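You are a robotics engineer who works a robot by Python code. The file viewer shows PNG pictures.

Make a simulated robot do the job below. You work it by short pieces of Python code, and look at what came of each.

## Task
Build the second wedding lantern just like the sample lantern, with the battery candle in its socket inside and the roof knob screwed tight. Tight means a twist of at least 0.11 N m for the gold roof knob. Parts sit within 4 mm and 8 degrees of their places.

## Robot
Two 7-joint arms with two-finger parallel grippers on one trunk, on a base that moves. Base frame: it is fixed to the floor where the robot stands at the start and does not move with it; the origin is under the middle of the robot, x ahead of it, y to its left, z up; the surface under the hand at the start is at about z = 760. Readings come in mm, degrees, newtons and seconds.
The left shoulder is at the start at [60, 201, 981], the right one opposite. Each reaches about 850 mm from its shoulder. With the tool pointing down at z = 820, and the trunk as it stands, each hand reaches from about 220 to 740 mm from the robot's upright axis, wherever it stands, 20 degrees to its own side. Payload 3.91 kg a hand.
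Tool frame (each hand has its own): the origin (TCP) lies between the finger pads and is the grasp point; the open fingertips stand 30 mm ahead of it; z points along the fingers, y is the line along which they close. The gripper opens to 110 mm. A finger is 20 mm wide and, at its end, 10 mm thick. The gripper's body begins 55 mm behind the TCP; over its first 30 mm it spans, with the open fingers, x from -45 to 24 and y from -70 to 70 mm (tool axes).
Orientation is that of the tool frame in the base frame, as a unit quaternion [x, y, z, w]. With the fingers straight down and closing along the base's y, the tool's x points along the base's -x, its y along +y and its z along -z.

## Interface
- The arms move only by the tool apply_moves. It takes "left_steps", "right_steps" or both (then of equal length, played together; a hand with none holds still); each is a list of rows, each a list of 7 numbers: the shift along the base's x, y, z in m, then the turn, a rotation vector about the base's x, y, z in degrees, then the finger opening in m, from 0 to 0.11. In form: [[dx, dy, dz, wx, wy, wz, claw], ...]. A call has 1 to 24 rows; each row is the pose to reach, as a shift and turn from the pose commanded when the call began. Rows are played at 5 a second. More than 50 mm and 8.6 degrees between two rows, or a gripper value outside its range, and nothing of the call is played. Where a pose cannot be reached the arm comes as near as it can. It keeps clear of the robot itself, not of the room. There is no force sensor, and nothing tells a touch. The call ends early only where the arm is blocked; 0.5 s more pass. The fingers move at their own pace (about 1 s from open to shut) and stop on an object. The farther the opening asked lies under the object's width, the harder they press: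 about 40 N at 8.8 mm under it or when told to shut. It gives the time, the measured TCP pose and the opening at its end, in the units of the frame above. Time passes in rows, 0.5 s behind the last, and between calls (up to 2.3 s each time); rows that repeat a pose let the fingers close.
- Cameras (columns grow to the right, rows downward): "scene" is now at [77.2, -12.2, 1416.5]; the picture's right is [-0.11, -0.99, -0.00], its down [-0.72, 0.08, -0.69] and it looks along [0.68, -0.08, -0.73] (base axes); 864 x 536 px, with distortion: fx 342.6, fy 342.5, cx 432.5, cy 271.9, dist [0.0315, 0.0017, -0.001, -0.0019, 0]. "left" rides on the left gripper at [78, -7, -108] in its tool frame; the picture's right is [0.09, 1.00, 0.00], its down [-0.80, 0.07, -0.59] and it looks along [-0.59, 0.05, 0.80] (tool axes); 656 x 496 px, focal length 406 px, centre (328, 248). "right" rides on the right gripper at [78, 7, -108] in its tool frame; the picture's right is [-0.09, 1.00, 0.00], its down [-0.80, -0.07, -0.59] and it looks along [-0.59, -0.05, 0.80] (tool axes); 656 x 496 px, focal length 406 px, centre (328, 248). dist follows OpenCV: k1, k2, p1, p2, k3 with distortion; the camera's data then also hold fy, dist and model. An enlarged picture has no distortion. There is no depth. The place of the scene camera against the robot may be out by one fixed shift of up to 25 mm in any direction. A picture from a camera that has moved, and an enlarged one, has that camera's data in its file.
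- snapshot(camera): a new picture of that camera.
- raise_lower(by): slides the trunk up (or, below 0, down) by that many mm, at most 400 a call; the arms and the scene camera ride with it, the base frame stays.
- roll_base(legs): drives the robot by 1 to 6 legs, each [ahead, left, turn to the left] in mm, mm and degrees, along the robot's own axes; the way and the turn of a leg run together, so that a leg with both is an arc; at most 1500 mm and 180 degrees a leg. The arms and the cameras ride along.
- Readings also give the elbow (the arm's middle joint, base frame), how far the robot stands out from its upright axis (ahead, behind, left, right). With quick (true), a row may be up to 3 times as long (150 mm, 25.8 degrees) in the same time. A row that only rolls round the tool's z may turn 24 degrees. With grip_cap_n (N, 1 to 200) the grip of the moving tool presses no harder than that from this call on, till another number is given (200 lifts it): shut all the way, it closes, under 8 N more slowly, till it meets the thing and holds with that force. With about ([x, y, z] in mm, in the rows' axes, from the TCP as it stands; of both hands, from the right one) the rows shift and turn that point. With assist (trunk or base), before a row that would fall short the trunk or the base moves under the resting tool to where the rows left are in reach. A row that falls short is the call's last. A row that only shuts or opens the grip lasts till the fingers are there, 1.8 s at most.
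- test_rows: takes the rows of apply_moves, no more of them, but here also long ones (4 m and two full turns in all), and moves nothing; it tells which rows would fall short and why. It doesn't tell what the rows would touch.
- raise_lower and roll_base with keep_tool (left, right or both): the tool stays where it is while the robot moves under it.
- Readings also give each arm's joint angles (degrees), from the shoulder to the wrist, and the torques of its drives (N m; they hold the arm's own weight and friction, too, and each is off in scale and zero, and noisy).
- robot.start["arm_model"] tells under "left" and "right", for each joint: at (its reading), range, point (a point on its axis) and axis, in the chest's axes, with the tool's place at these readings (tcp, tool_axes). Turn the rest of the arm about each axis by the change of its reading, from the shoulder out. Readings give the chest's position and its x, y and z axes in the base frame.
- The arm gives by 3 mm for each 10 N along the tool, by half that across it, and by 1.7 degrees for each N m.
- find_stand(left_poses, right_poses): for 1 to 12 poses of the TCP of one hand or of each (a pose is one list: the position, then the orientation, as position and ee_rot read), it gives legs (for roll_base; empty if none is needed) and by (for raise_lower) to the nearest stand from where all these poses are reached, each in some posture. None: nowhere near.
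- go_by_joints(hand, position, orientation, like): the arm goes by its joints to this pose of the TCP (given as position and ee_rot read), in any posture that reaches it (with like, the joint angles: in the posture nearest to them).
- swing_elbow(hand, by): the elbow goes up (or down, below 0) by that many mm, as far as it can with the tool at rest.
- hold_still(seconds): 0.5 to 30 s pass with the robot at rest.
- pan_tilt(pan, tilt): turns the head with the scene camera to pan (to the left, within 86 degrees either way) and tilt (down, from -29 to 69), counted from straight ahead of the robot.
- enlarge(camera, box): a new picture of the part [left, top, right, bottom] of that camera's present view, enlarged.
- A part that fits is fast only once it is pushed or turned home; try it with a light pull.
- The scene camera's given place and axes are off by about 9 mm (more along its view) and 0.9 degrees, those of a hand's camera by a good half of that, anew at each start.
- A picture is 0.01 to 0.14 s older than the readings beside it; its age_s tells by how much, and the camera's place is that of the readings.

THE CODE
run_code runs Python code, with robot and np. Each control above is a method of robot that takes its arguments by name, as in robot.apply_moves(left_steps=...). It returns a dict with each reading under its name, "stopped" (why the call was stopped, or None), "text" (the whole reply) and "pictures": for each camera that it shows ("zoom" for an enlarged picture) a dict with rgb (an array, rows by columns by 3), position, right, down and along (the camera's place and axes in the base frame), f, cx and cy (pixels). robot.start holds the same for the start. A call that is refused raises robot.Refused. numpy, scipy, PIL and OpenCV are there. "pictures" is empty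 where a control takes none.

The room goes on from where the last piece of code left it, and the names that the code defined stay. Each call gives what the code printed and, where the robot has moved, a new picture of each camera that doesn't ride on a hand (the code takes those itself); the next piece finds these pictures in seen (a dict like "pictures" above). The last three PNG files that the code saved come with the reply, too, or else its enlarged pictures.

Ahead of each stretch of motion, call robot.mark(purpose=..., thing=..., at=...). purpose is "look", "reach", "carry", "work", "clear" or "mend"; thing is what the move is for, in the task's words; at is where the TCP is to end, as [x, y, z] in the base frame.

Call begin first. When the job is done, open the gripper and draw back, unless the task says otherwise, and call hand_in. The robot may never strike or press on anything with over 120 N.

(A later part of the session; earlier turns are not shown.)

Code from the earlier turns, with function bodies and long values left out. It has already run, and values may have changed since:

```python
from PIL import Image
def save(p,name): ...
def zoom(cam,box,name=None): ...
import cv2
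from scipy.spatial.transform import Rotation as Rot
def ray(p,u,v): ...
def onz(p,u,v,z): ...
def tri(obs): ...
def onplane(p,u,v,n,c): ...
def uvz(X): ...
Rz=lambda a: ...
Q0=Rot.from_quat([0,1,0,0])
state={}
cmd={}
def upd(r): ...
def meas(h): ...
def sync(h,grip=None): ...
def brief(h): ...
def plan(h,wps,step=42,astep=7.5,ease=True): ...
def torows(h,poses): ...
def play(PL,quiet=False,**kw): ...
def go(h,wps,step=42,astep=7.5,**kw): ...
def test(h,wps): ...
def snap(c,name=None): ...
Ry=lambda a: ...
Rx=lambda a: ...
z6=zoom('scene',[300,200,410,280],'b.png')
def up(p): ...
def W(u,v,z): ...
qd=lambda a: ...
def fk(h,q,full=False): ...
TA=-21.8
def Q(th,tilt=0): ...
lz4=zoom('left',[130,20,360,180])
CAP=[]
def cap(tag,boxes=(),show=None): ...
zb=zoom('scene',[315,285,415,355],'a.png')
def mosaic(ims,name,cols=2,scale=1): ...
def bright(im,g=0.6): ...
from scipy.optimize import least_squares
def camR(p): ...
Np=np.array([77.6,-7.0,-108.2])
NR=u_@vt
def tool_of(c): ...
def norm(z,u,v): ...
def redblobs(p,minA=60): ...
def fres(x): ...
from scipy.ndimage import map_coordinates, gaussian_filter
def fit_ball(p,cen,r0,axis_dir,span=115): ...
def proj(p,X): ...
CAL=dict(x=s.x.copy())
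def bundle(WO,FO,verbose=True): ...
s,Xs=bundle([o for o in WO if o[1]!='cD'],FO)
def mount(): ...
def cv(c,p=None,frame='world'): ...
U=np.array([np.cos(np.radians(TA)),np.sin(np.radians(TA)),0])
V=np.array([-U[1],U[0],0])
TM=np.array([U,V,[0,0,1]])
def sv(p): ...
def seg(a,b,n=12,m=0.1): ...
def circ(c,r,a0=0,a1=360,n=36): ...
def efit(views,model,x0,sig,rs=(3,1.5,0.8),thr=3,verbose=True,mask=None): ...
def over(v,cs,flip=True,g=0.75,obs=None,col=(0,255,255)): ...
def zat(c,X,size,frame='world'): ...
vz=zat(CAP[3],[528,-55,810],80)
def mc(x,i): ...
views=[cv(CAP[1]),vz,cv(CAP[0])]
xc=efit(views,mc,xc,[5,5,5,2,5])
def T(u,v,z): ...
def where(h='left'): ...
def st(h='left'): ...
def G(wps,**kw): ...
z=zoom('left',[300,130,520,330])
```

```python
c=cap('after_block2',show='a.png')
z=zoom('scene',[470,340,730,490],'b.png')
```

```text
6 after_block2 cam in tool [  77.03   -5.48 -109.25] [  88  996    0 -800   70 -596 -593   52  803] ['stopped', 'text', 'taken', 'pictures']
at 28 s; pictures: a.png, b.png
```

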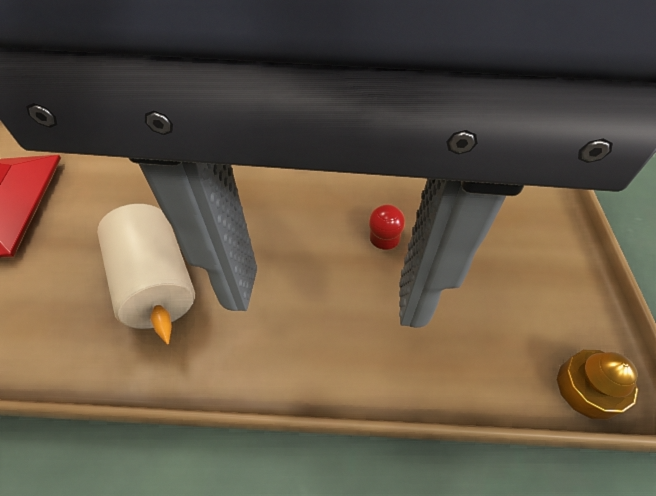

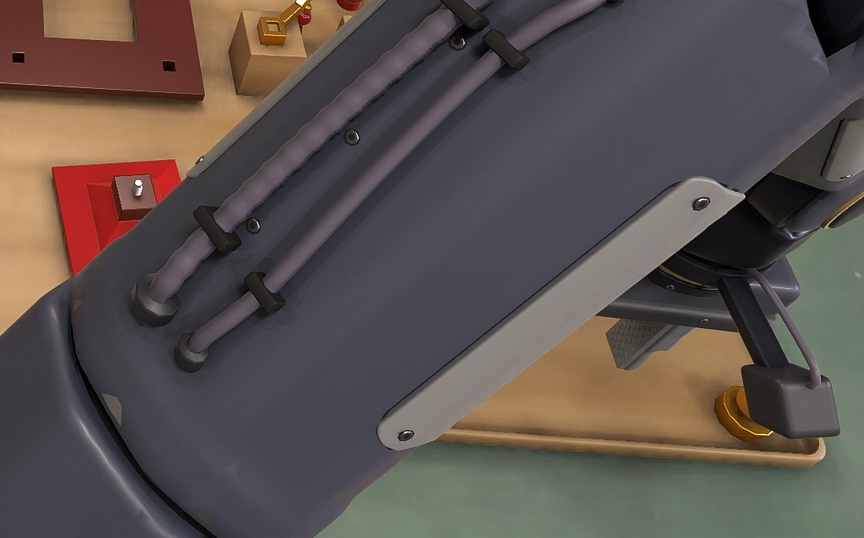

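```python
v6=cv(CAP[6]); v6u=up(v6)
print(onz(v6u,168,343,783),onz(v6u,159,309,783),onz(v6u,130,207,800))
vz6=zat(CAP[6],[565,15,783],130)
def circ3(c,ax,r,a0,a1,n=14):
    ax=np.array(ax)/np.linalg.norm(ax); e1=np.array([0,0,1.])-ax*ax[2]
    if np.linalg.norm(e1)<0.3: e1=np.array([1.,0,0])-ax*ax[0]
    e1/=np.linalg.norm(e1); e2=np.cross(ax,e1); a=np.radians(np.linspace(a0,a1,n))[:,None]
    return (c+r*(np.cos(a)*e1+np.sin(a)*e2),-np.sin(a)*e1+np.cos(a)*e2)
def silh(v,A,B,r):
    ax=(B-A)/np.linalg.norm(B-A); d=v['position']-A; d-=ax*(d@ax); D=np.linalg.norm(d); e=d/D; f=np.cross(ax,e); cb=r/D; sb=np.sqrt(1-cb*cb)
    return [seg(A+r*(cb*e+s_*sb*f),B+r*(cb*e+s_*sb*f)) for s_ in(-1,1)]
def ml(x,i):
    A=np.array(x[:3]); ax=np.array([np.cos(np.radians(x[3])),np.sin(np.radians(x[3])),0]); B=A+x[4]*ax
    return silh(vz6,A,B,18)+[circ3(A,ax,17.3,110,300),circ3(B,ax,18,-80,10)]
xl=efit([vz6],ml,[547,12,783,20,55],[8,8,4,15,3],rs=(8,5,3,1.5,0.8))
mosaic([over(vz6,ml(xl,0))],'a.png',cols=1)
```

```text
[525.28  13.52 783.  ] [541.67  23.7  783.  ] [589.88  50.66 800.  ]
fit [559.89  16.78 764.22  31.21  56.43] n 16 inl 1.00 med 0.01
at 28 s; pictures: a.png
```

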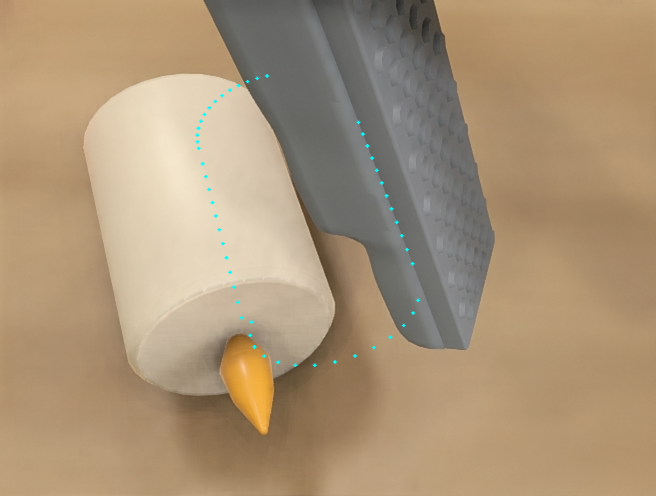

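```python
def ml(x,i):
    A=np.array(x[:3]); ax=np.array([np.cos(np.radians(x[3])),np.sin(np.radians(x[3])),0]); B=A+x[4]*ax
    return silh(vz6,A,B,18)+[circ3(A,ax,17.5,120,250),circ3(B,ax,18,-60,40)]
xl=efit([vz6],ml,[541.5,23.7,783,32,55],[4,4,2,5,3],rs=(3,1.5,0.8),thr=1.5)
mosaic([over(vz6,ml(xl,0))],'a.png',cols=1)
```

```text
fit [541.96  23.96 786.11  32.75  53.26] n 50 inl 0.96 med 0.02
at 28 s; pictures: a.png
```

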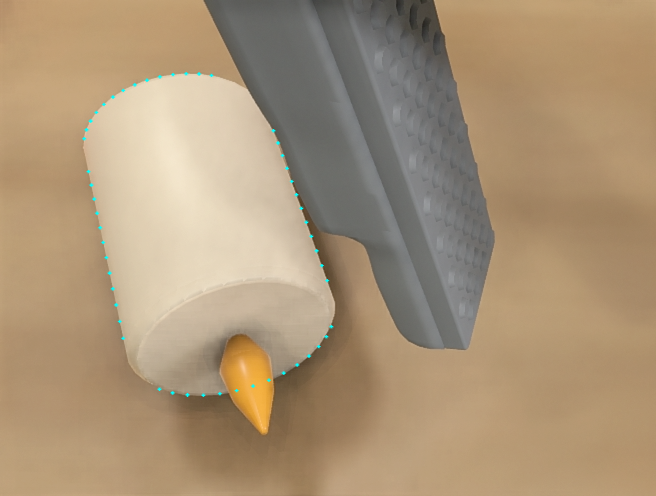

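```python
def smooth(poses,h='left',k=1):
    p0,R0,g0=cmd[h]
    for _ in range(k):
        ext=[(p0,R0,g0)]*2+list(poses)+[poses[-1]]*2; out=[]
        for i in range(1,len(ext)-1):
            a,b,c=ext[i-1],ext[i],ext[i+1]
            rv=((a[1]*b[1].inv()).as_rotvec()+(c[1]*b[1].inv()).as_rotvec())/3
            out.append(((a[0]+b[0]+c[0])/3,Rot.from_rotvec(rv)*b[1],(a[2]+b[2]+c[2])/3))
        poses=out
    return poses
def tw(wps): return [(None if w[0] is None else W(*w[0]),)+tuple(w[1:]) for w in wps]
def F(wps,step=36,astep=8,dwell=1,k=1,then=None,**kw):
    """flowing move through waypoints in table axes; 'then' is a slow straight tail"""
    ps=smooth(plan('left',tw(wps),step,astep),k=k); ps+= [ps[-1]]*dwell
    if then:
        keep=cmd['left']; cmd['left']=list(ps[-1]); ps+=plan('left',tw(then),8,3); cmd['left']=keep
    r=play({'left':ps},quiet=True,**kw); st(); return r
def TT(wps): return test('left',tw(wps))
def here(): return uvz(cmd['left'][0])
qa=Q(32.8,45)
wps=[((536,-57,895),Q(2),70,25),((546,26,860),qa,85)]
TT(wps+[((548,28,797),qa,85),((548,28,900),qa,30),((640,200,960),Q(-20,0),30),((760,420,960),Q(-90,-45),30),((778,553,840),Q(-90,-45),30)])
```

```text
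every row is in reach
at 28 s; pictures: scene
```

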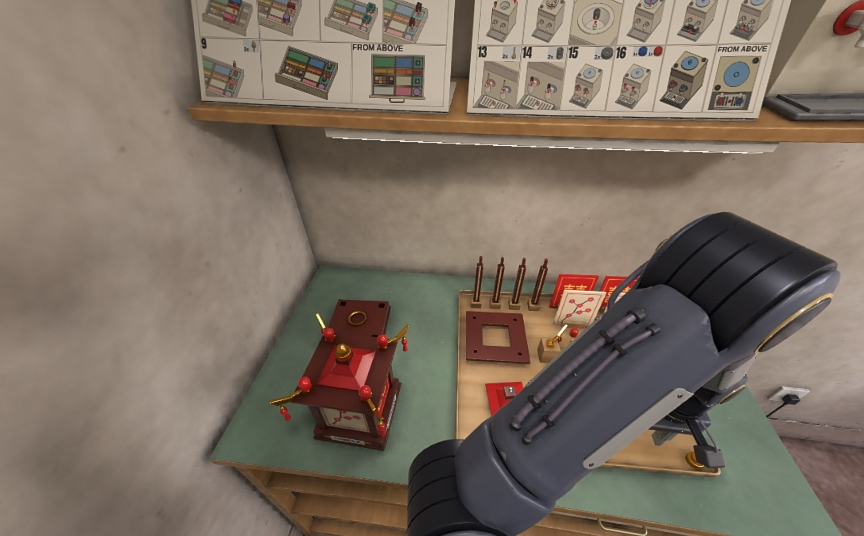

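```python
robot.mark(purpose='mend',thing='battery candle, tipped over on the tray',at=list(W(548,28,797)))
F([((536,-57,890),Q(2),70,22),((546,26,852),qa,85)],step=25,astep=7,dwell=2)
c=cap('candle_hover',show='a.png')
```

```text
t 31.6 at [545.78  24.65 854.5 ] ang [ 32.73 -44.82  -0.91] err [-0.22 -1.35  2.5 ] gap 85.0 J [-50.5, 75.4, -62.8, 113.7, -3.8, 32.4, 111.0] T [-5.95, -10.72, -4.24, -1.01, -0.53, 0.28, 0.09] elb [ 218.21   10.49 1229.6 ] None
7 candle_hover cam in tool [  76.57   -6.74 -107.3 ] [  86  996   -1 -801   68 -595 -593   52  803] ['stopped', 'text', 'taken', 'pictures']
at 32 s; pictures: scene, a.png
```

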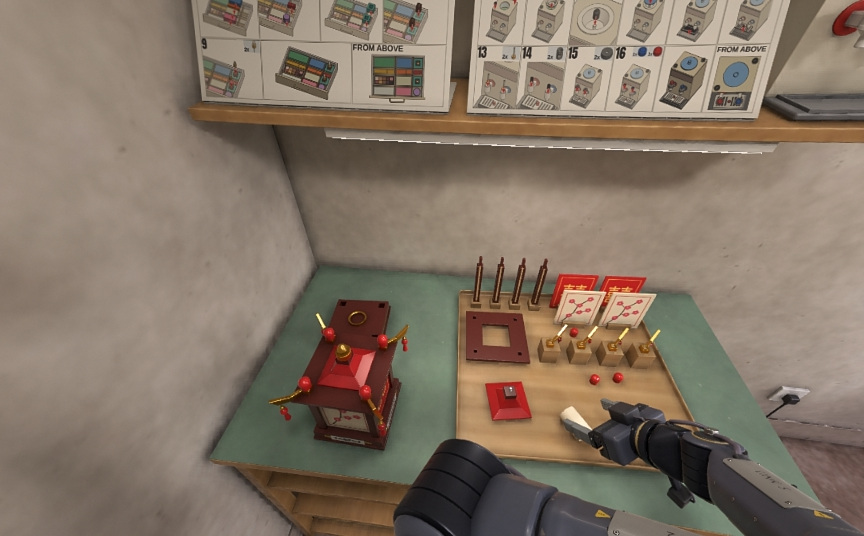

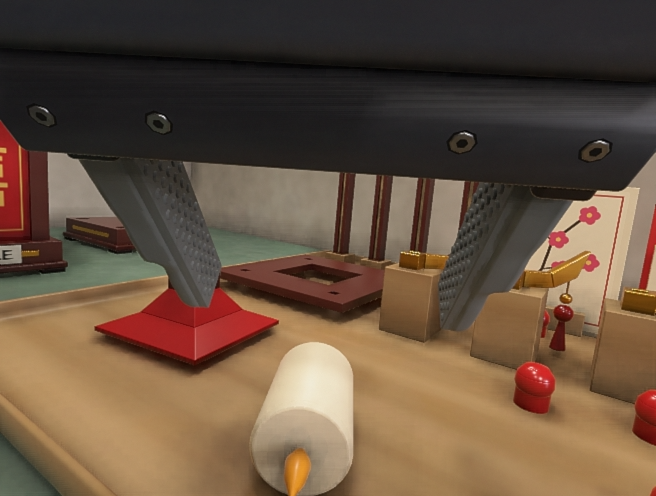

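```python
c=CAP[7]
def zup(c,box):
    l,t,r_,b=box; z=zoom('left',[656-r_,496-b,656-l,496-t]); c['z'].append(z); return up(cv(c,z))
a7=zup(c,[85,250,295,380]); b7=zup(c,[210,210,400,330]); c7=zup(c,[370,230,530,350]); d7=zup(c,[480,230,656,430]); e7=zup(c,[0,180,150,290]); f7=zup(c,[210,330,410,496])
mosaic([bright(x['rgb'],.7) for x in(a7,b7,c7,d7)],'a.png')
views=[vz6,f7]
def ml(x,i):
    A=np.array(x[:3]); ax=np.array([np.cos(np.radians(x[3])),np.sin(np.radians(x[3])),0]); B=A+x[4]*ax
    return silh(views[i],A,B,x[5])+[circ3(A+0.7*ax,ax,x[5]-0.3,120,250),circ3(B-0.7*ax,ax,x[5]-0.3,-60,40)]
xl=efit(views,ml,[*xl,18],[4,4,4,5,3,1],rs=(4,3,1.5,0.8),thr=1.5)
mosaic([over(vz6,ml(xl,0)),over(f7,ml(xl,1),flip=False),bright(e7['rgb'],.6)],'b.png')
S6=seen['scene']
zt1=zoom('scene',[455,245,555,325]);zt2=zoom('scene',[545,265,665,345]);zt3=zoom('scene',[530,315,665,395]);zt4=zoom('scene',[455,300,545,430])
```

```text
fit [541.77  24.76 784.63  32.81  56.07  17.78] n 86 inl 0.80 med 0.12
at 32 s; pictures: a.png, b.png
```

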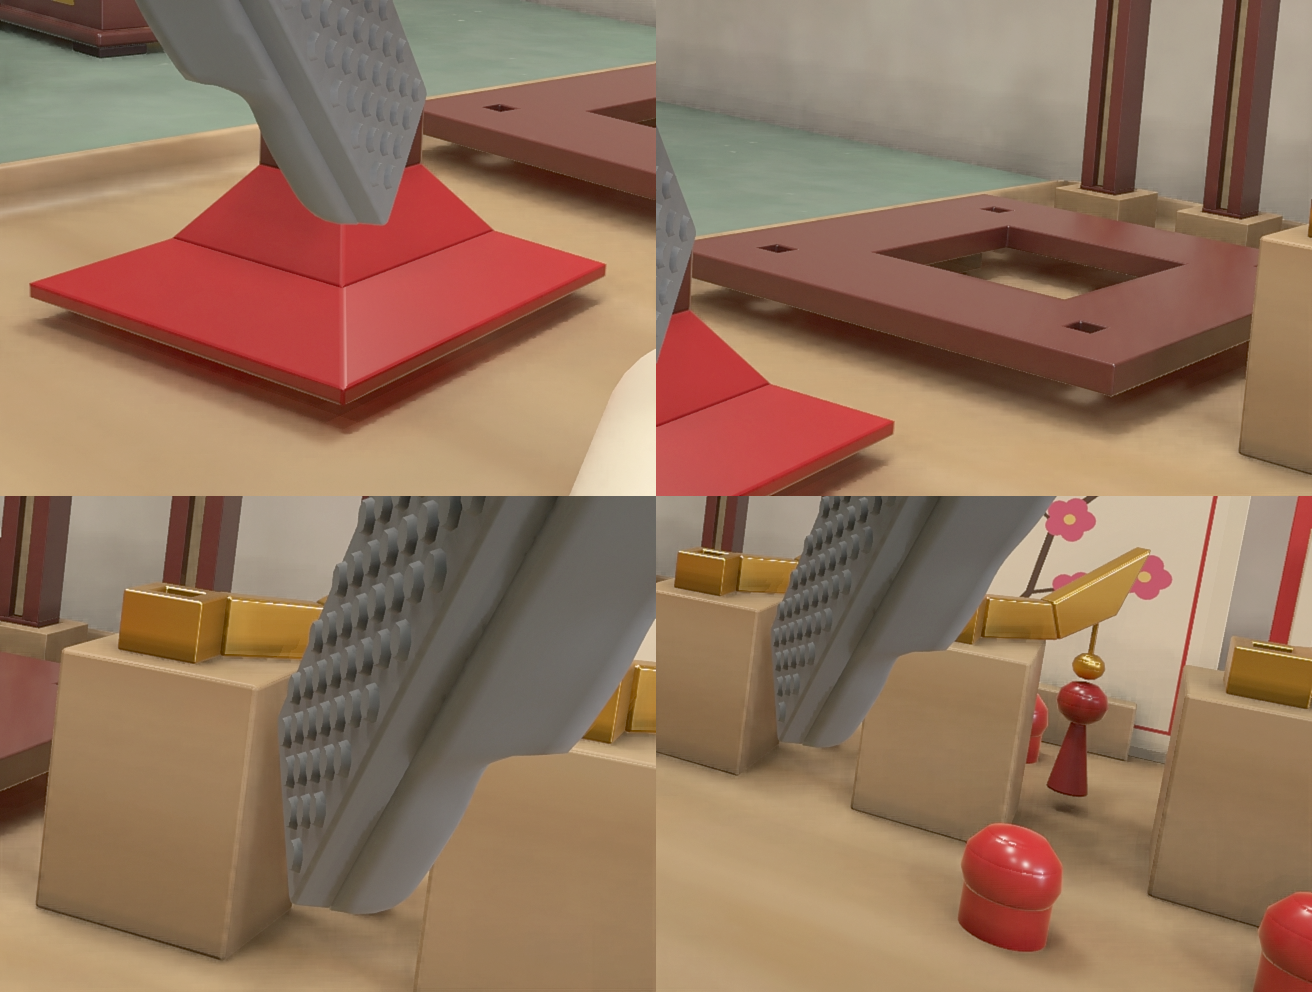

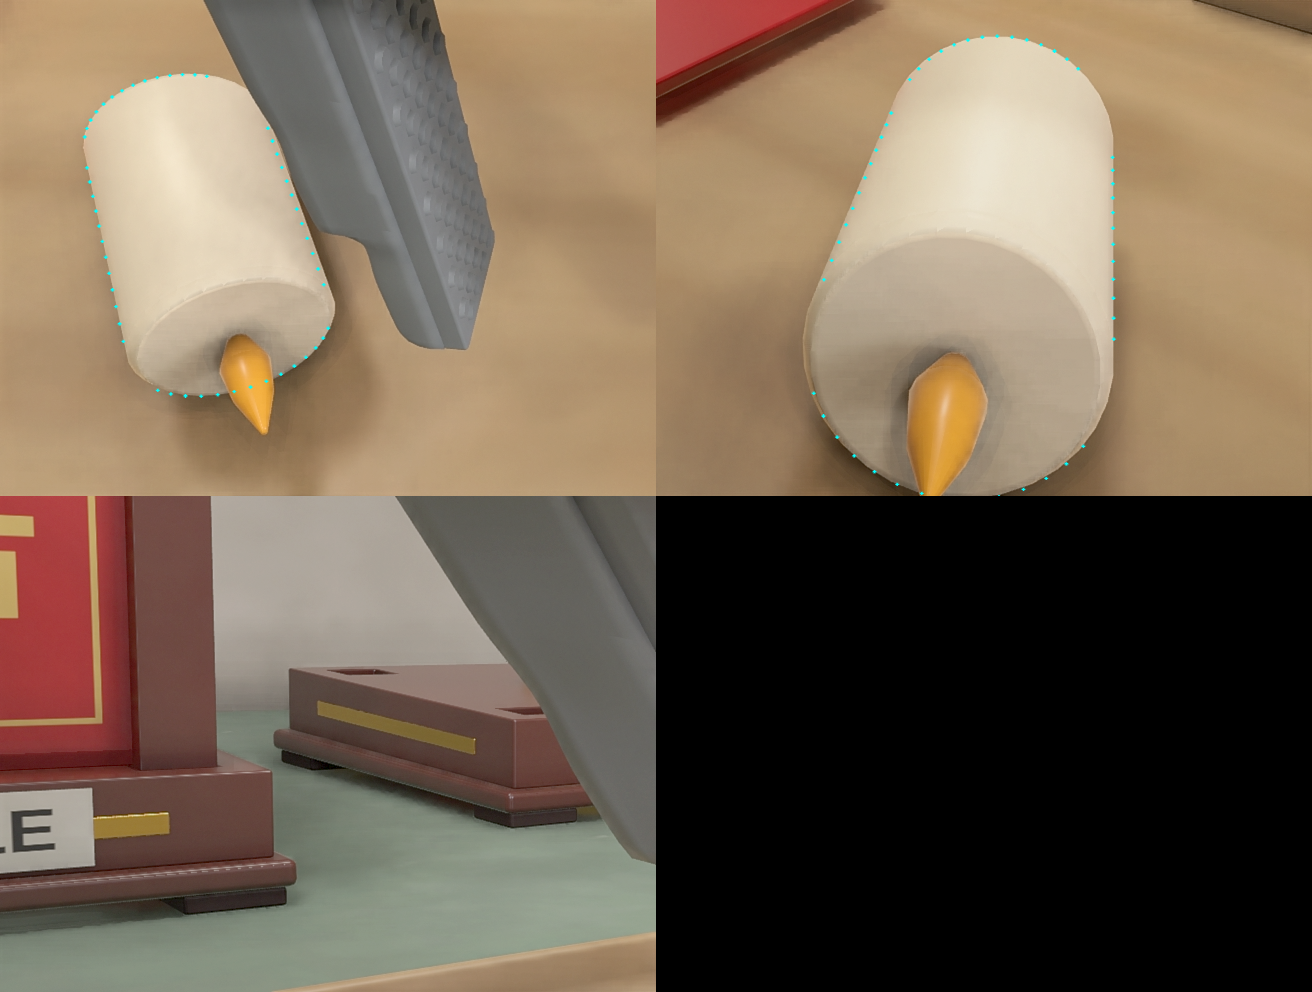

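```python
G([((546.8,28.6,815),qa,85,10),((546.8,28.6,797.5),qa,60,6),(None,None,None),(None,None,None)])
c=cap('candle_pre',show='a.png')
vt=cv(c); print('tool',TM@tool_of(c)[0])
im=over(vt,silh(vt,xl[:3],xl[:3]+55*np.array([np.cos(np.radians(32.8)),np.sin(np.radians(32.8)),0]),18)); Image.fromarray(im).save('a.png')
```

```text
t 33.5 at [543.66  28.32 799.2 ] ang [ 32.62 -45.06  -0.64] err [-3.14 -0.28  1.7 ] gap 60.4 J [-46.3, 83.5, -58.5, 111.3, -0.7, 27.5, 114.3] T [-6.25, -11.16, -4.4, 0.0, -0.48, 0.25, 0.04] elb [ 219.73  -14.32 1181.5 ] None
8 candle_pre cam in tool [  76.77   -7.59 -107.85] [  88  996    1 -800   71 -595 -593   51  803] ['stopped', 'text', 'taken', 'pictures']
tool [544.19  28.26 799.35]
at 34 s; pictures: scene, a.png
```

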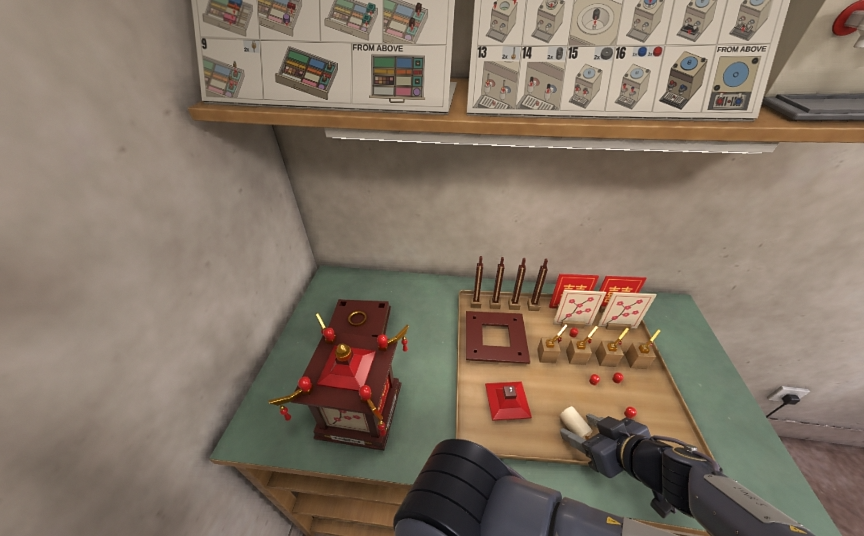

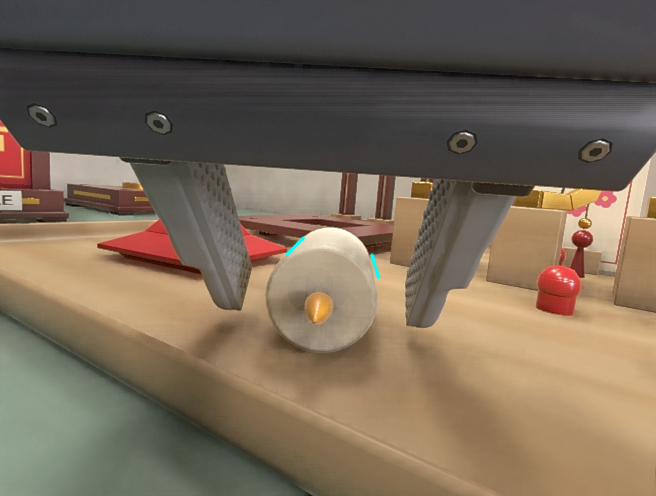

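```python
c=CAP[8]
a8=zup(c,[90,200,310,300]); b8=zup(c,[230,190,410,280]); c8=zup(c,[500,180,656,330]); d8=zup(c,[40,150,200,250])
mosaic([bright(x['rgb'],.6) for x in(a8,b8,c8,d8)],'a.png')
G([(None,None,0)],grip_cap_n=30)
F([((546.8,28.6,850),qa,0)],step=14,dwell=0)
c=cap('candle_held',show='b.png')
```

```text
t 35.1 at [543.42  28.66 798.9 ] ang [ 32.6 -44.8  -0.6] err [-3.38  0.06  1.4 ] gap 34.6 J [-46.2, 83.3, -58.4, 111.4, -0.7, 27.3, 114.1] T [-6.52, -10.71, -4.25, -0.2, -0.36, 0.28, 0.14] elb [ 219.97  -16.27 1182.1 ] None
t 36.6 at [545.28  28.32 851.8 ] ang [ 32.6 -44.8  -0.6] err [-1.52 -0.28  1.8 ] gap 34.6 J [-49.9, 75.9, -62.1, 114.0, -4.0, 31.6, 111.8] T [-6.69, -10.54, -4.53, -1.01, -0.62, 0.37, 0.08] elb [ 216.86    6.61 1226.7 ] None
9 candle_held cam in tool [  76.85   -7.79 -107.96] [  89  996    0 -800   71 -596 -593   53  803] ['stopped', 'text', 'taken', 'pictures']
at 37 s; pictures: scene, a.png, b.png
```

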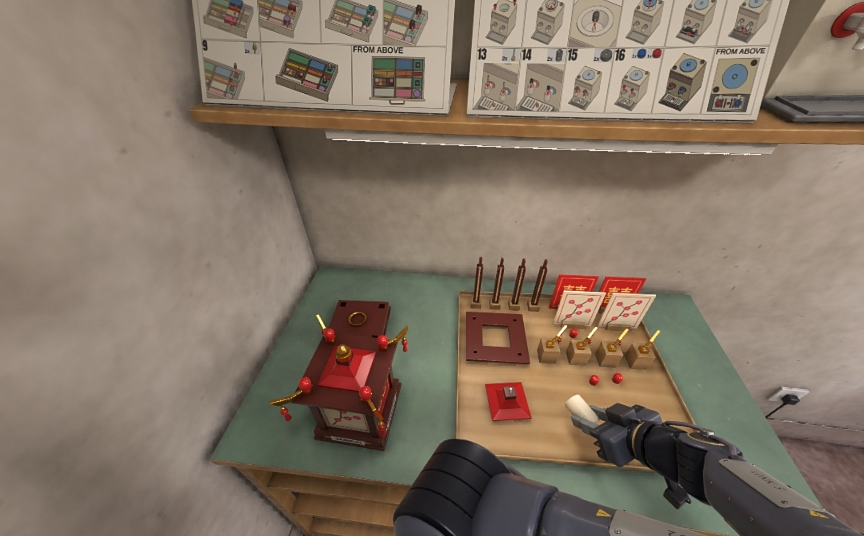

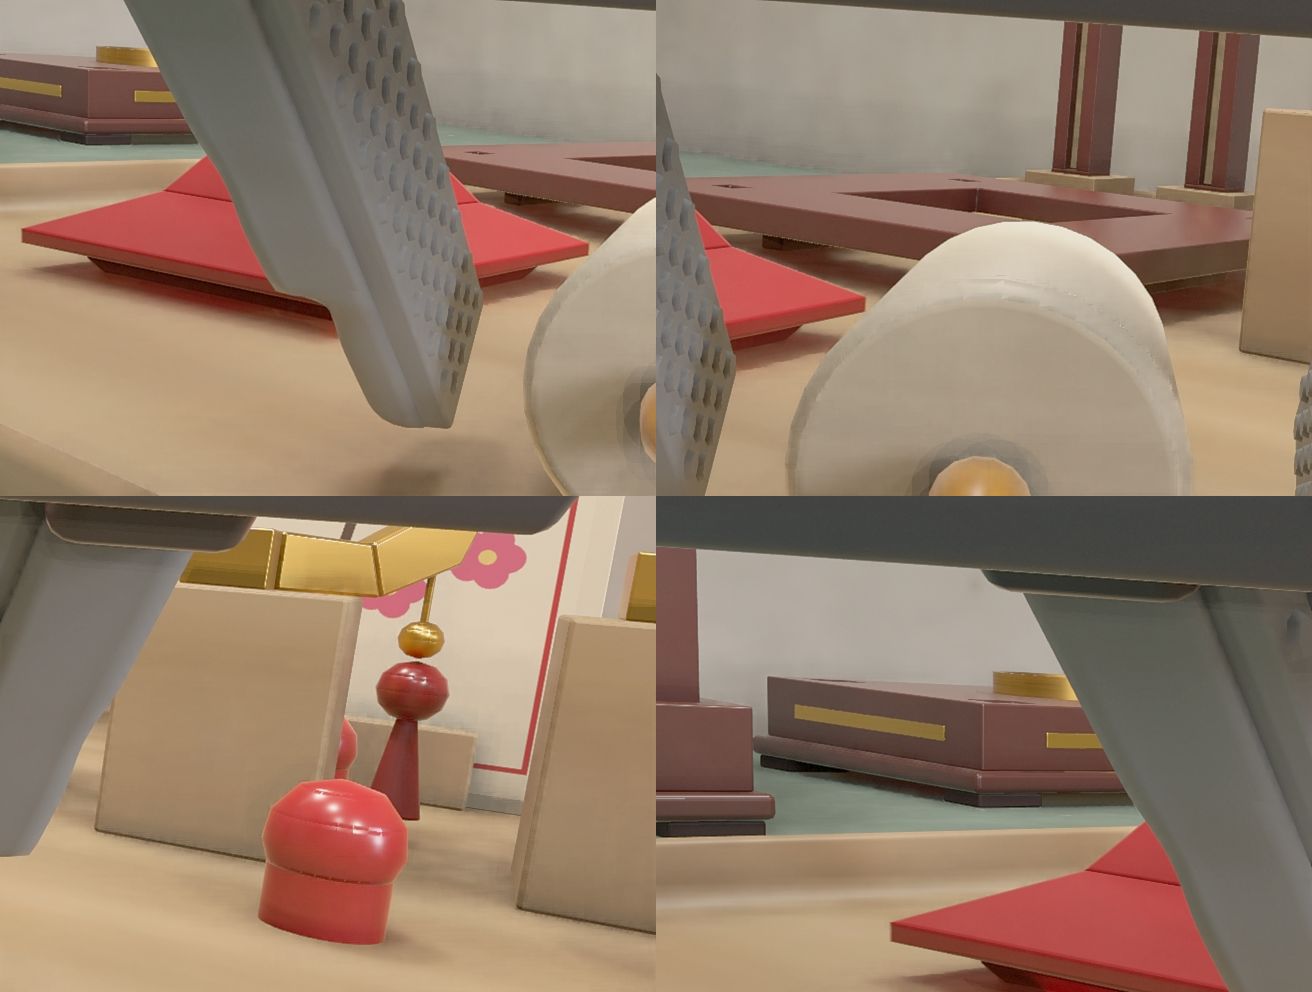

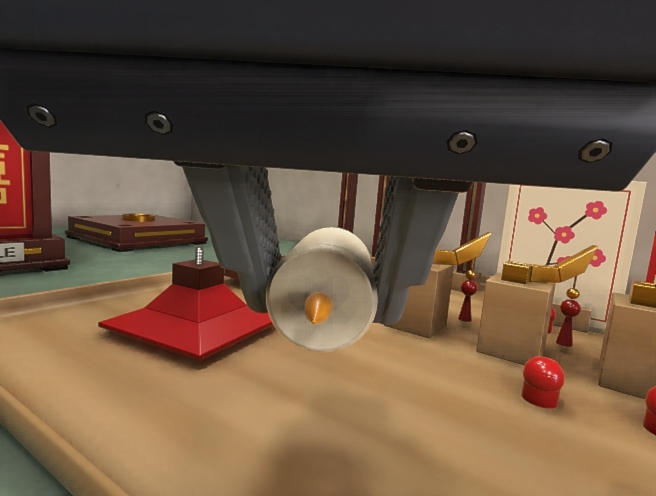

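```python
c=CAP[9]
a9=zup(c,[60,180,220,280]); b9=zup(c,[90,230,290,370]); z=zoom('left',[240,130,430,280]); c['z'].append(z); vt=cv(c,z,'tool')
t8,R8=tool_of(CAP[8]); t8,R8=TM@t8,TM@R8
ax=np.array([np.cos(np.radians(32.8)),np.sin(np.radians(32.8)),0])
At=R8.T@(xl[:3]-t8); axt=R8.T@ax; print(At,axt)
def circx(c_,ax,r,a0,a1,n=14):
    e1=np.array([0,1.,0]); e1=e1-ax*(ax@e1); e1/=np.linalg.norm(e1); e2=np.cross(ax,e1); a=np.radians(np.linspace(a0,a1,n))[:,None]
    return (c_+r*(np.cos(a)*e1+np.sin(a)*e2),-np.sin(a)*e1+np.cos(a)*e2)
def mh(x,i):
    A=np.array(x[:3]); a=np.radians(x[3]); ax=np.array([-np.sin(a),np.radians(x[4]),np.cos(a)]); ax/=np.linalg.norm(ax); B=A+55*ax
    return [circx(A+0.7*ax,ax,17.7,200,340,24),circx(B-0.7*ax,ax,17.7,45,135)]+silh(vt,A,B,18)
xh=efit([vt],mh,[At[0],0,At[2],45,0],[1.5,1,1.5,1,0.5],rs=(2,1.2,0.8),thr=1.5)
mosaic([over(vt,mh(xh,0)),bright(a9['rgb'],.6),bright(b9['rgb'],.7)],'a.png')
```

```text
[13.19 -1.56  7.64] [-0.71  0.01  0.71]
fit [14.46 -0.57  7.39 45.1   0.39] n 61 inl 0.89 med 0.07
at 37 s; pictures: a.png
```

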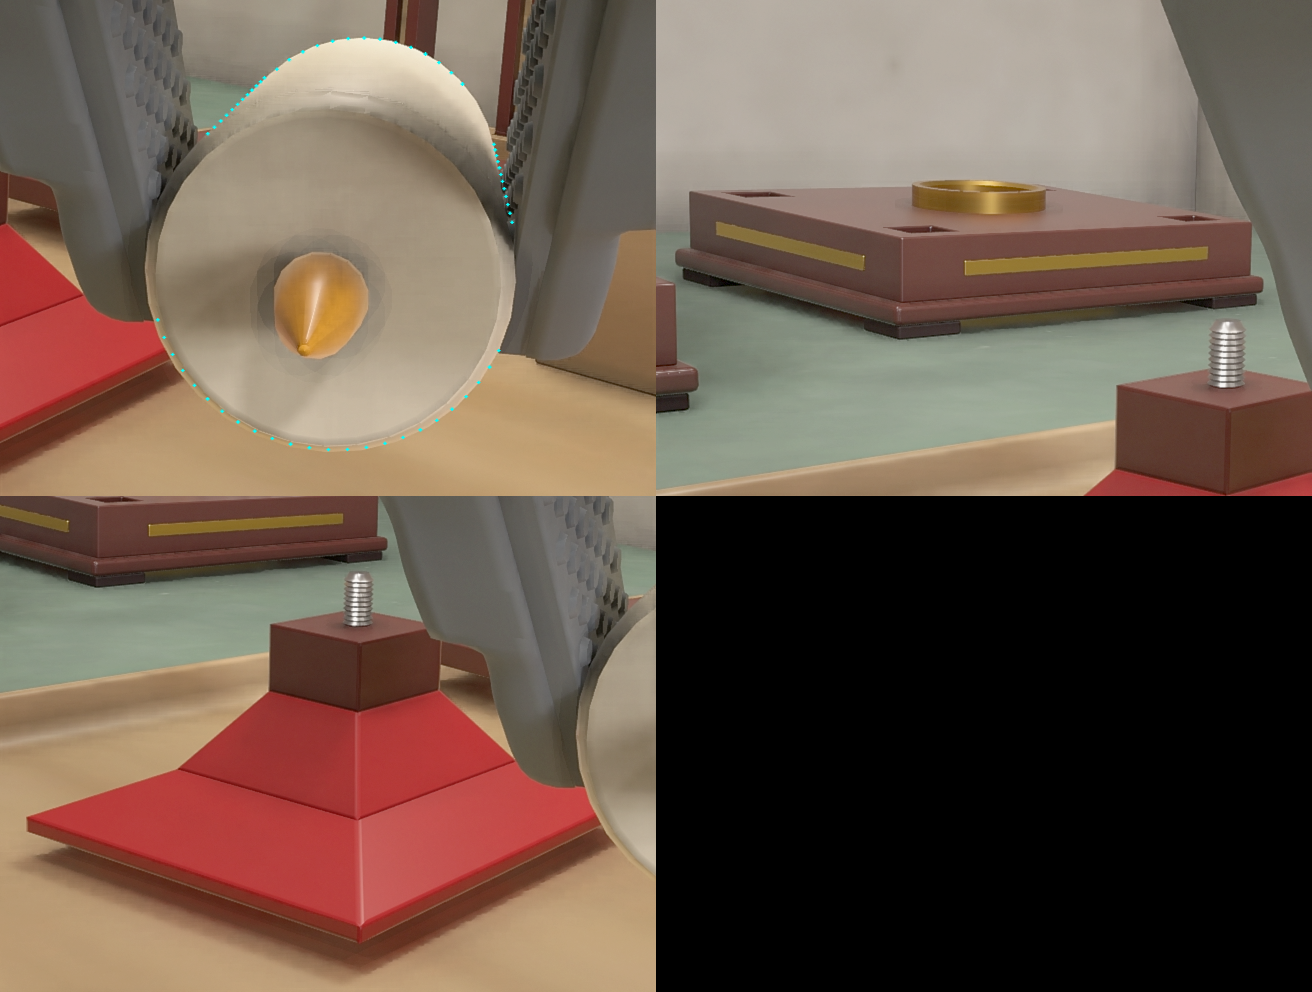

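```python
qb=Q(-90,-45)
robot.mark(purpose='carry',thing='battery candle to its socket in the base',at=list(W(778,552,847)))
F([((560,50,910),Q(28,36),0),((680,200,960),Q(-25,0),0),((780,370,950),Q(-80,-38),0),((780,435,925),qb,0)],step=34,astep=8,dwell=2)
c=cap('base1',show='a.png')
```

```text
t 43.0 at [779.91 436.12 925.2 ] ang [-90.13  45.03  -0.99] err [-0.09  1.12  0.2 ] gap 34.6 J [32.8, 36.2, -47.2, 88.9, -35.3, 50.1, -66.5] T [-4.04, -11.98, -2.66, -3.77, -0.76, 0.36, 0.09] elb [ 565.28  217.16 1282.7 ] None
10 base1 cam in tool [  79.12   -6.9  -108.17] [  89  996    1 -801   72 -594 -592   52  804] ['stopped', 'text', 'taken', 'pictures']
at 43 s; pictures: scene, a.png
```

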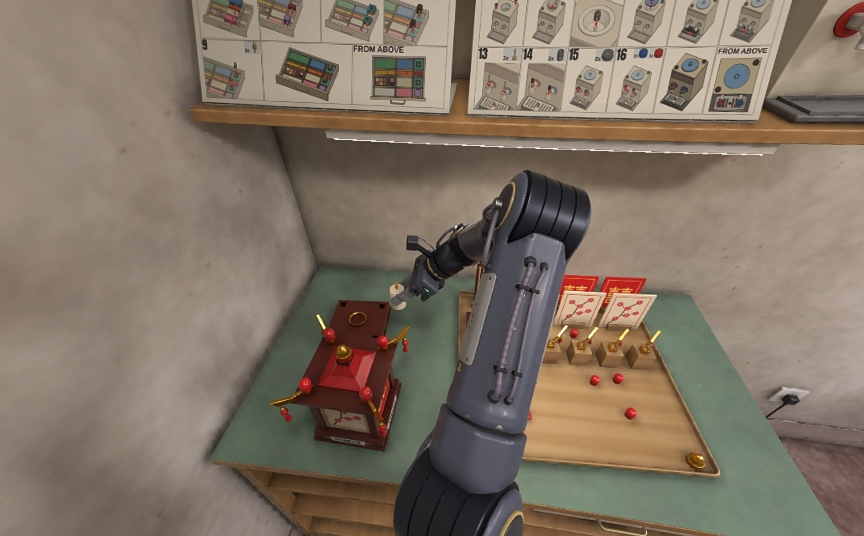

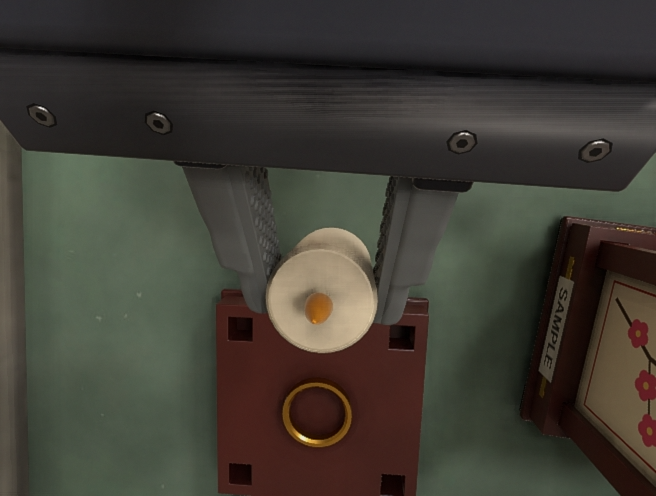

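```python
c=CAP[10]
g10=zup(c,[195,285,455,496]); h10=zup(c,[272,370,382,460]); i10=zup(c,[365,305,475,385])
def Rm(a): a=np.radians(a); return np.array([[np.cos(a),-np.sin(a),0],[np.sin(a),np.cos(a),0],[0,0,1]])
def sq(c_,R_,hx,hy=None,n=8,sides=(0,1,2,3),m=0.15):
    hy=hx if hy is None else hy
    P_=[c_+R_@np.array([a*hx,b*hy,0]) for a,b in((1,-1),(1,1),(-1,1),(-1,-1))]  # side 0:+x 1:+y 2:-x 3:-y
    return [seg(P_[k],P_[(k+1)%4],n,m) for k in sides]
print([onz(up(cv(c)),u,v,797) for u,v in[(240,328),(401,338),(240,474),(393,486),(316,416)]])
def mb(x,i):
    C=np.array(x[:3]);R_=Rm(x[3]); out=[]
    if i==0:
        for a in(-1,1):
            for b in(-1,1): out+=sq(C+R_@np.array([a*x[4],b*x[4],0]),R_,x[5],n=5)
        out+=sq(C,R_,x[6],n=16,sides=(0,2),m=0.12)
        out+=[circ(C+[0,0,x[8]],x[7])]
    else:
        out+=sq(C,R_,x[6],n=12,sides=(2,3))+sq(C,R_,x[6],n=8,sides=(1,))
        for a,b in((-1,1),(-1,-1),(1,-1)): q=C+R_@np.array([a*x[6],b*x[6],0]); out+=[seg(q,q-[0,0,20],6)]
        out+=[circ(C+[0,0,x[8]],x[7],-10,100,10)]
    return out
p0=np.mean([onz(up(cv(c)),u,v,797) for u,v in[(240,328),(401,338),(240,474),(393,486)]],0)
xb=efit([g10,a9],mb,[*p0,-3.5,54,8.7,70,23,8],[4,4,4,3,2,1,2,2,2],rs=(4,2.5,1.5,0.8),thr=1.2)
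mosaic([over(g10,mb(xb,0),False,.55),over(a9,mb(xb,1),False,.55),bright(h10['rgb'],.55),bright(i10['rgb'],.45)],'a.png')
```

```text
[array([838.77, 516.17, 797.  ]), array([731.3 , 511.86, 797.  ]), array([833.24, 624.49, 797.  ]), array([725.01, 619.84, 797.  ]), array([782.78, 573.7 , 797.  ])]
fit [782.64 570.73 793.74  -4.    54.37  10.51  68.85  23.53   6.36] n 112 inl 0.72 med 0.09
at 43 s; pictures: a.png
```

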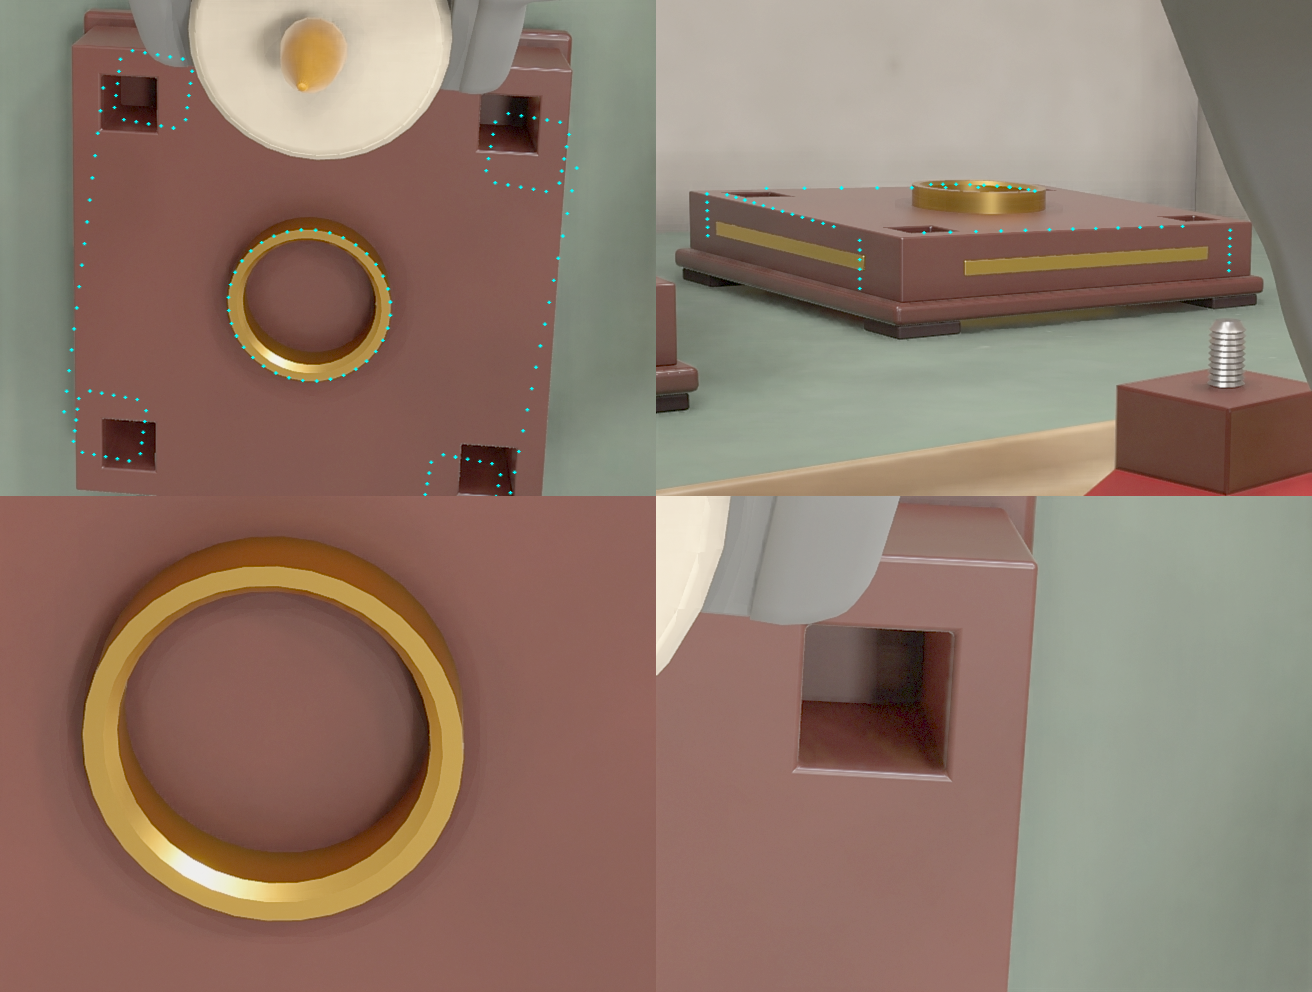

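```python
xb=efit([g10,a9],mb,[782.5,569.5,794.5,2.7,54.5,8.5,70,23,8],[4,4,4,3,2,1,2,2,2],rs=(2.5,1.5,0.8),thr=1.2)
mosaic([over(g10,mb(xb,0),False,.55),over(a9,mb(xb,1),False,.55)],'a.png')
zr=xb[2]+xb[8]
print([onz(h10,u,v,zr) for u,v in[(84,240),(463,250),(104,240),(443,250),(119,236),(430,250)]])
```

```text
fit [782.55 569.47 794.     2.88  54.66   8.3   71.24  23.34   8.1 ] n 185 inl 0.95 med 0.06
[array([805.78, 570.97, 802.1 ]), array([759.49, 566.81, 802.1 ]), array([803.32, 570.68, 802.1 ]), array([761.91, 567.1 , 802.1 ]), array([801.51, 569.93, 802.1 ]), array([763.48, 567.28, 802.1 ])]
at 43 s; pictures: a.png
```

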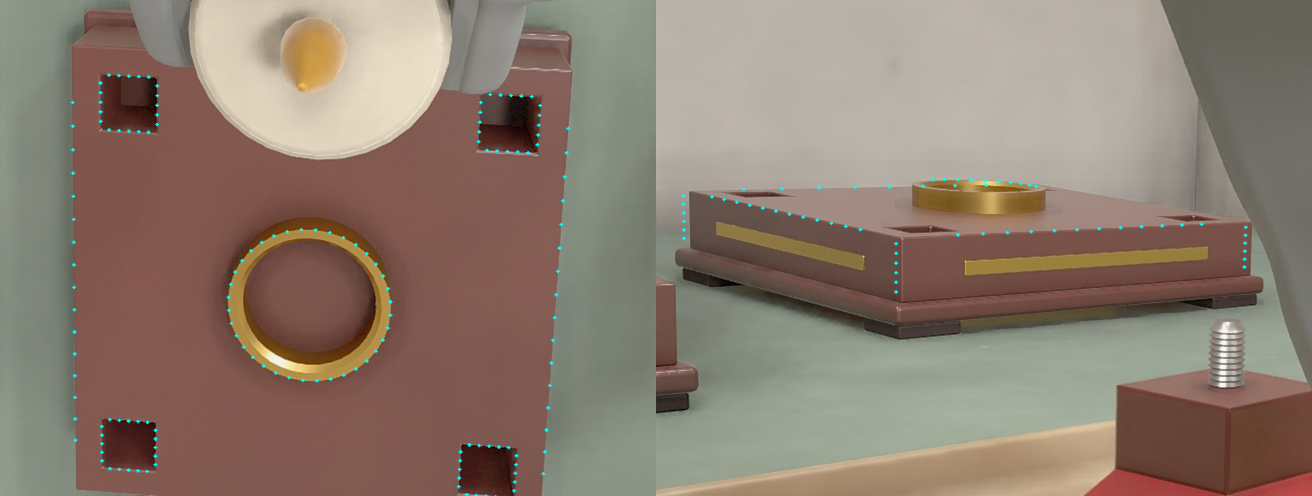

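```python
BASE=xb.copy()
F([((782.5,540,885),qb,0),((782.6,553.2,861),qb,0,14)],step=26,dwell=2)
c=cap('base2',show='a.png')
g11=zup(c,[140,170,520,456])
def mb2(x,i):
    C=np.array(x[:3]);R_=Rm(x[3]); out=[]
    for a in(-1,1):
        for b in(-1,1): out+=sq(C+R_@np.array([a*BASE[4],b*BASE[4],0]),R_,BASE[5],n=5)
    return out+sq(C,R_,BASE[6],n=16,sides=(0,1,2),m=0.08)
x=efit([g11],mb2,BASE[:4],[3,3,2,1],rs=(2.5,1.5,0.8),thr=1.2)
t,R_=tool_of(c); t,R_=TM@t,TM@R_
axh=np.array([-np.sin(np.radians(xh[3])),np.radians(xh[4]),np.cos(np.radians(xh[3]))]); Bt=xh[:3]+55*axh
print('candle bottom',t+R_@Bt,'axis',R_@axh*57.3)
mosaic([over(g11,mb2(x,0),False,.55)],'a.png',cols=1)
```

```text
t 45.3 at [781.31 551.38 863.3 ] ang [-90.13  45.04  -1.16] err [-1.29 -1.82  2.3 ] gap 34.6 J [52.6, 44.3, -43.5, 83.6, -33.1, 35.8, -72.8] T [-3.19, -14.67, -3.78, -3.05, -0.7, 0.3, 0.11] elb [ 613.58  265.23 1226.6 ] None
11 base2 cam in tool [  77.78   -7.31 -106.39] [  88  996   -2 -802   69 -594 -591   54  805] ['stopped', 'text', 'taken', 'pictures']
fit [782.01 569.92 794.43   2.85] n 81 inl 1.00 med 0.04
candle bottom [780.11 567.63 812.78] axis [ -0.41   0.02 -57.3 ]
at 45 s; pictures: scene, a.png
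```

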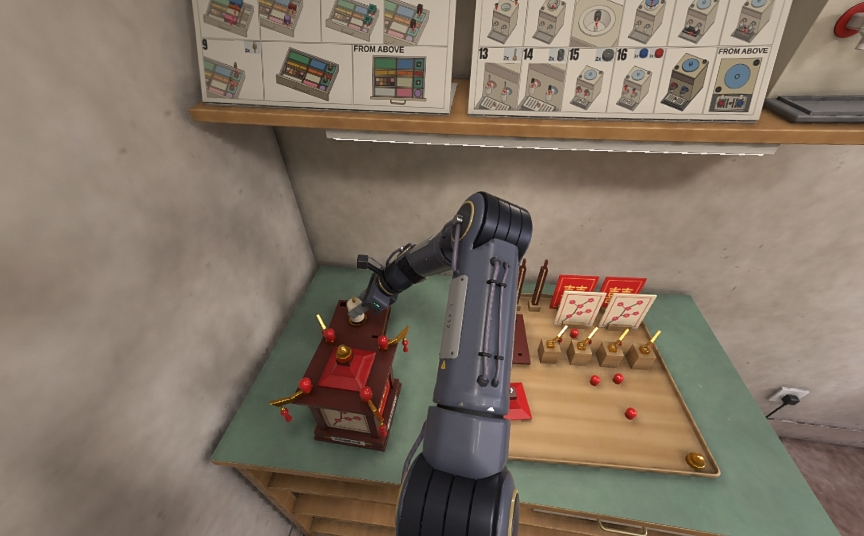

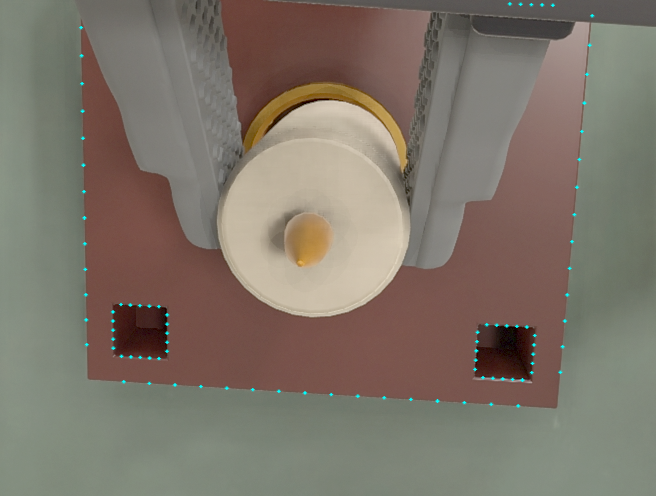

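```python
p=here()+[1.9,2.3,0]
G([(p-[0,0,3],None,None,4),(p-[0,0,17],None,None,4),(None,None,None)])
T0=np.array(state['left_joint torques'])
robot.mark(purpose='work',thing='press the battery candle home in its socket',at=list(W(782,554.5,844.5)))
G([(p-[0,0,23],None,None,3),(None,None,None)])
def force(T1,T0,q=None):
    q=state['left_joint angles'] if q is None else q
    tcp,Rt,pts_,ax=fk('left',q,True); C=TM@np.array(state['chest axes']).T
    Jv=np.array([C@np.cross(ax[i],tcp-pts_[i])/1000 for i in range(7)])
    return np.linalg.lstsq(Jv[:6],(np.array(T1)-np.array(T0))[:6],rcond=None)[0]
print('push',force(state['left_joint torques'],T0))
c=cap('candle_in',show='a.png')
z=zoom('scene',[310,265,410,345],'b.png')
```

```text
t 46.8 at [783.57 556.49 848.2 ] ang [-90.14  44.79  -1.03] err [-0.93  0.99  4.2 ] gap 34.6 J [54.1, 46.4, -42.6, 82.1, -32.5, 35.1, -72.6] T [-0.42, -13.62, -4.42, -3.36, -0.9, 0.04, 0.14] elb [ 616.89  265.58 1216.2 ] None
t 47.5 at [783.35 555.97 847.8 ] ang [-89.82  45.45  -0.58] err [-1.15  0.47  9.8 ] gap 34.6 J [53.7, 47.0, -43.1, 82.1, -32.8, 34.8, -71.6] T [-2.03, -9.24, -0.15, -0.82, 0.79, -0.24, 0.01] elb [ 617.68  261.7  1213.6 ] None
push [-1.79 -4.21 -9.83]
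12 candle_in cam in tool [  77.06   -6.72 -109.25] [  89  996    1 -801   73 -595 -592   52  804] ['stopped', 'text', 'taken', 'pictures']
at 48 s; pictures: scene, a.png, b.png
```

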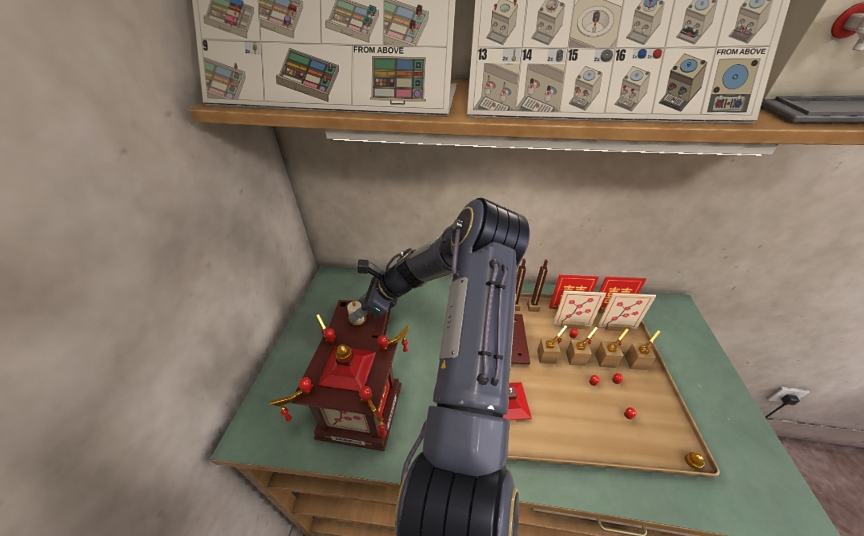

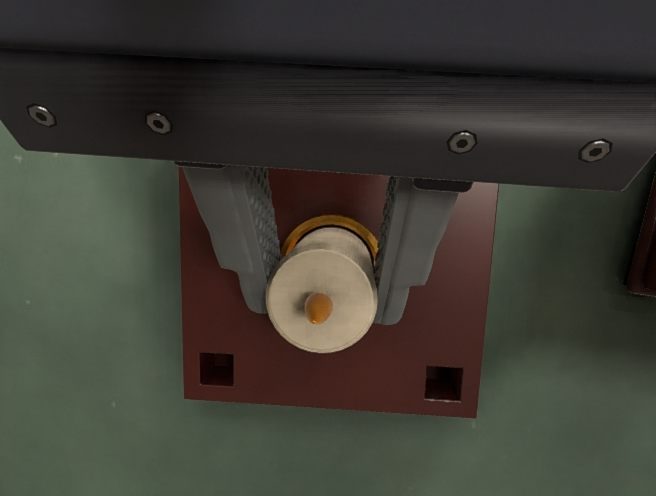

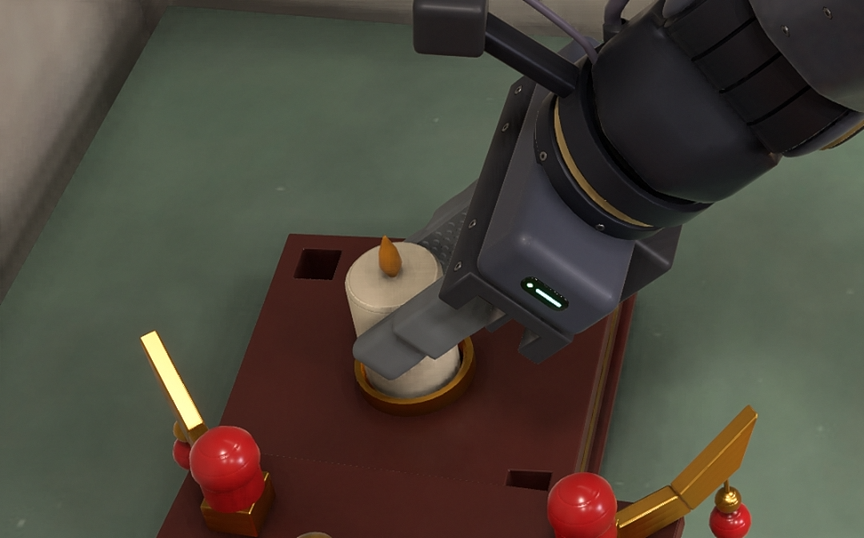

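```python
c=CAP[12]
g12=zup(c,[140,170,520,456])
x=efit([g12],mb2,BASE[:4],[3,3,3,1],rs=(2.5,1.5,0.8),thr=1.2)
z=zoom('left',[240,130,430,300]); vt=cv(c,z,'tool')
xh2=efit([vt],mh,xh,[1.5,1,1.5,1,0.5],rs=(1.2,0.8),thr=1.5)
t,R_=tool_of(c); t,R_=TM@t,TM@R_
print('tool',t,'candle bottom',t+R_@Bt,'axis',R_@axh*57.3,'top',t+R_@xh2[:3])
mosaic([over(g12,mb2(x,0),False,.55),over(vt,mh(xh2,0))],'a.png')
```

```text
fit [782.52 571.19 794.57   2.86] n 82 inl 0.98 med 0.04
fit [14.89 -0.3   7.24 45.31  0.08] n 60 inl 0.98 med 0.04
tool [783.48 555.46 847.98] candle bottom [782.74 571.23 798.12] axis [ -0.03   0.39 -57.3 ] top [783.04 571.06 853.52]
at 48 s; pictures: a.png
```

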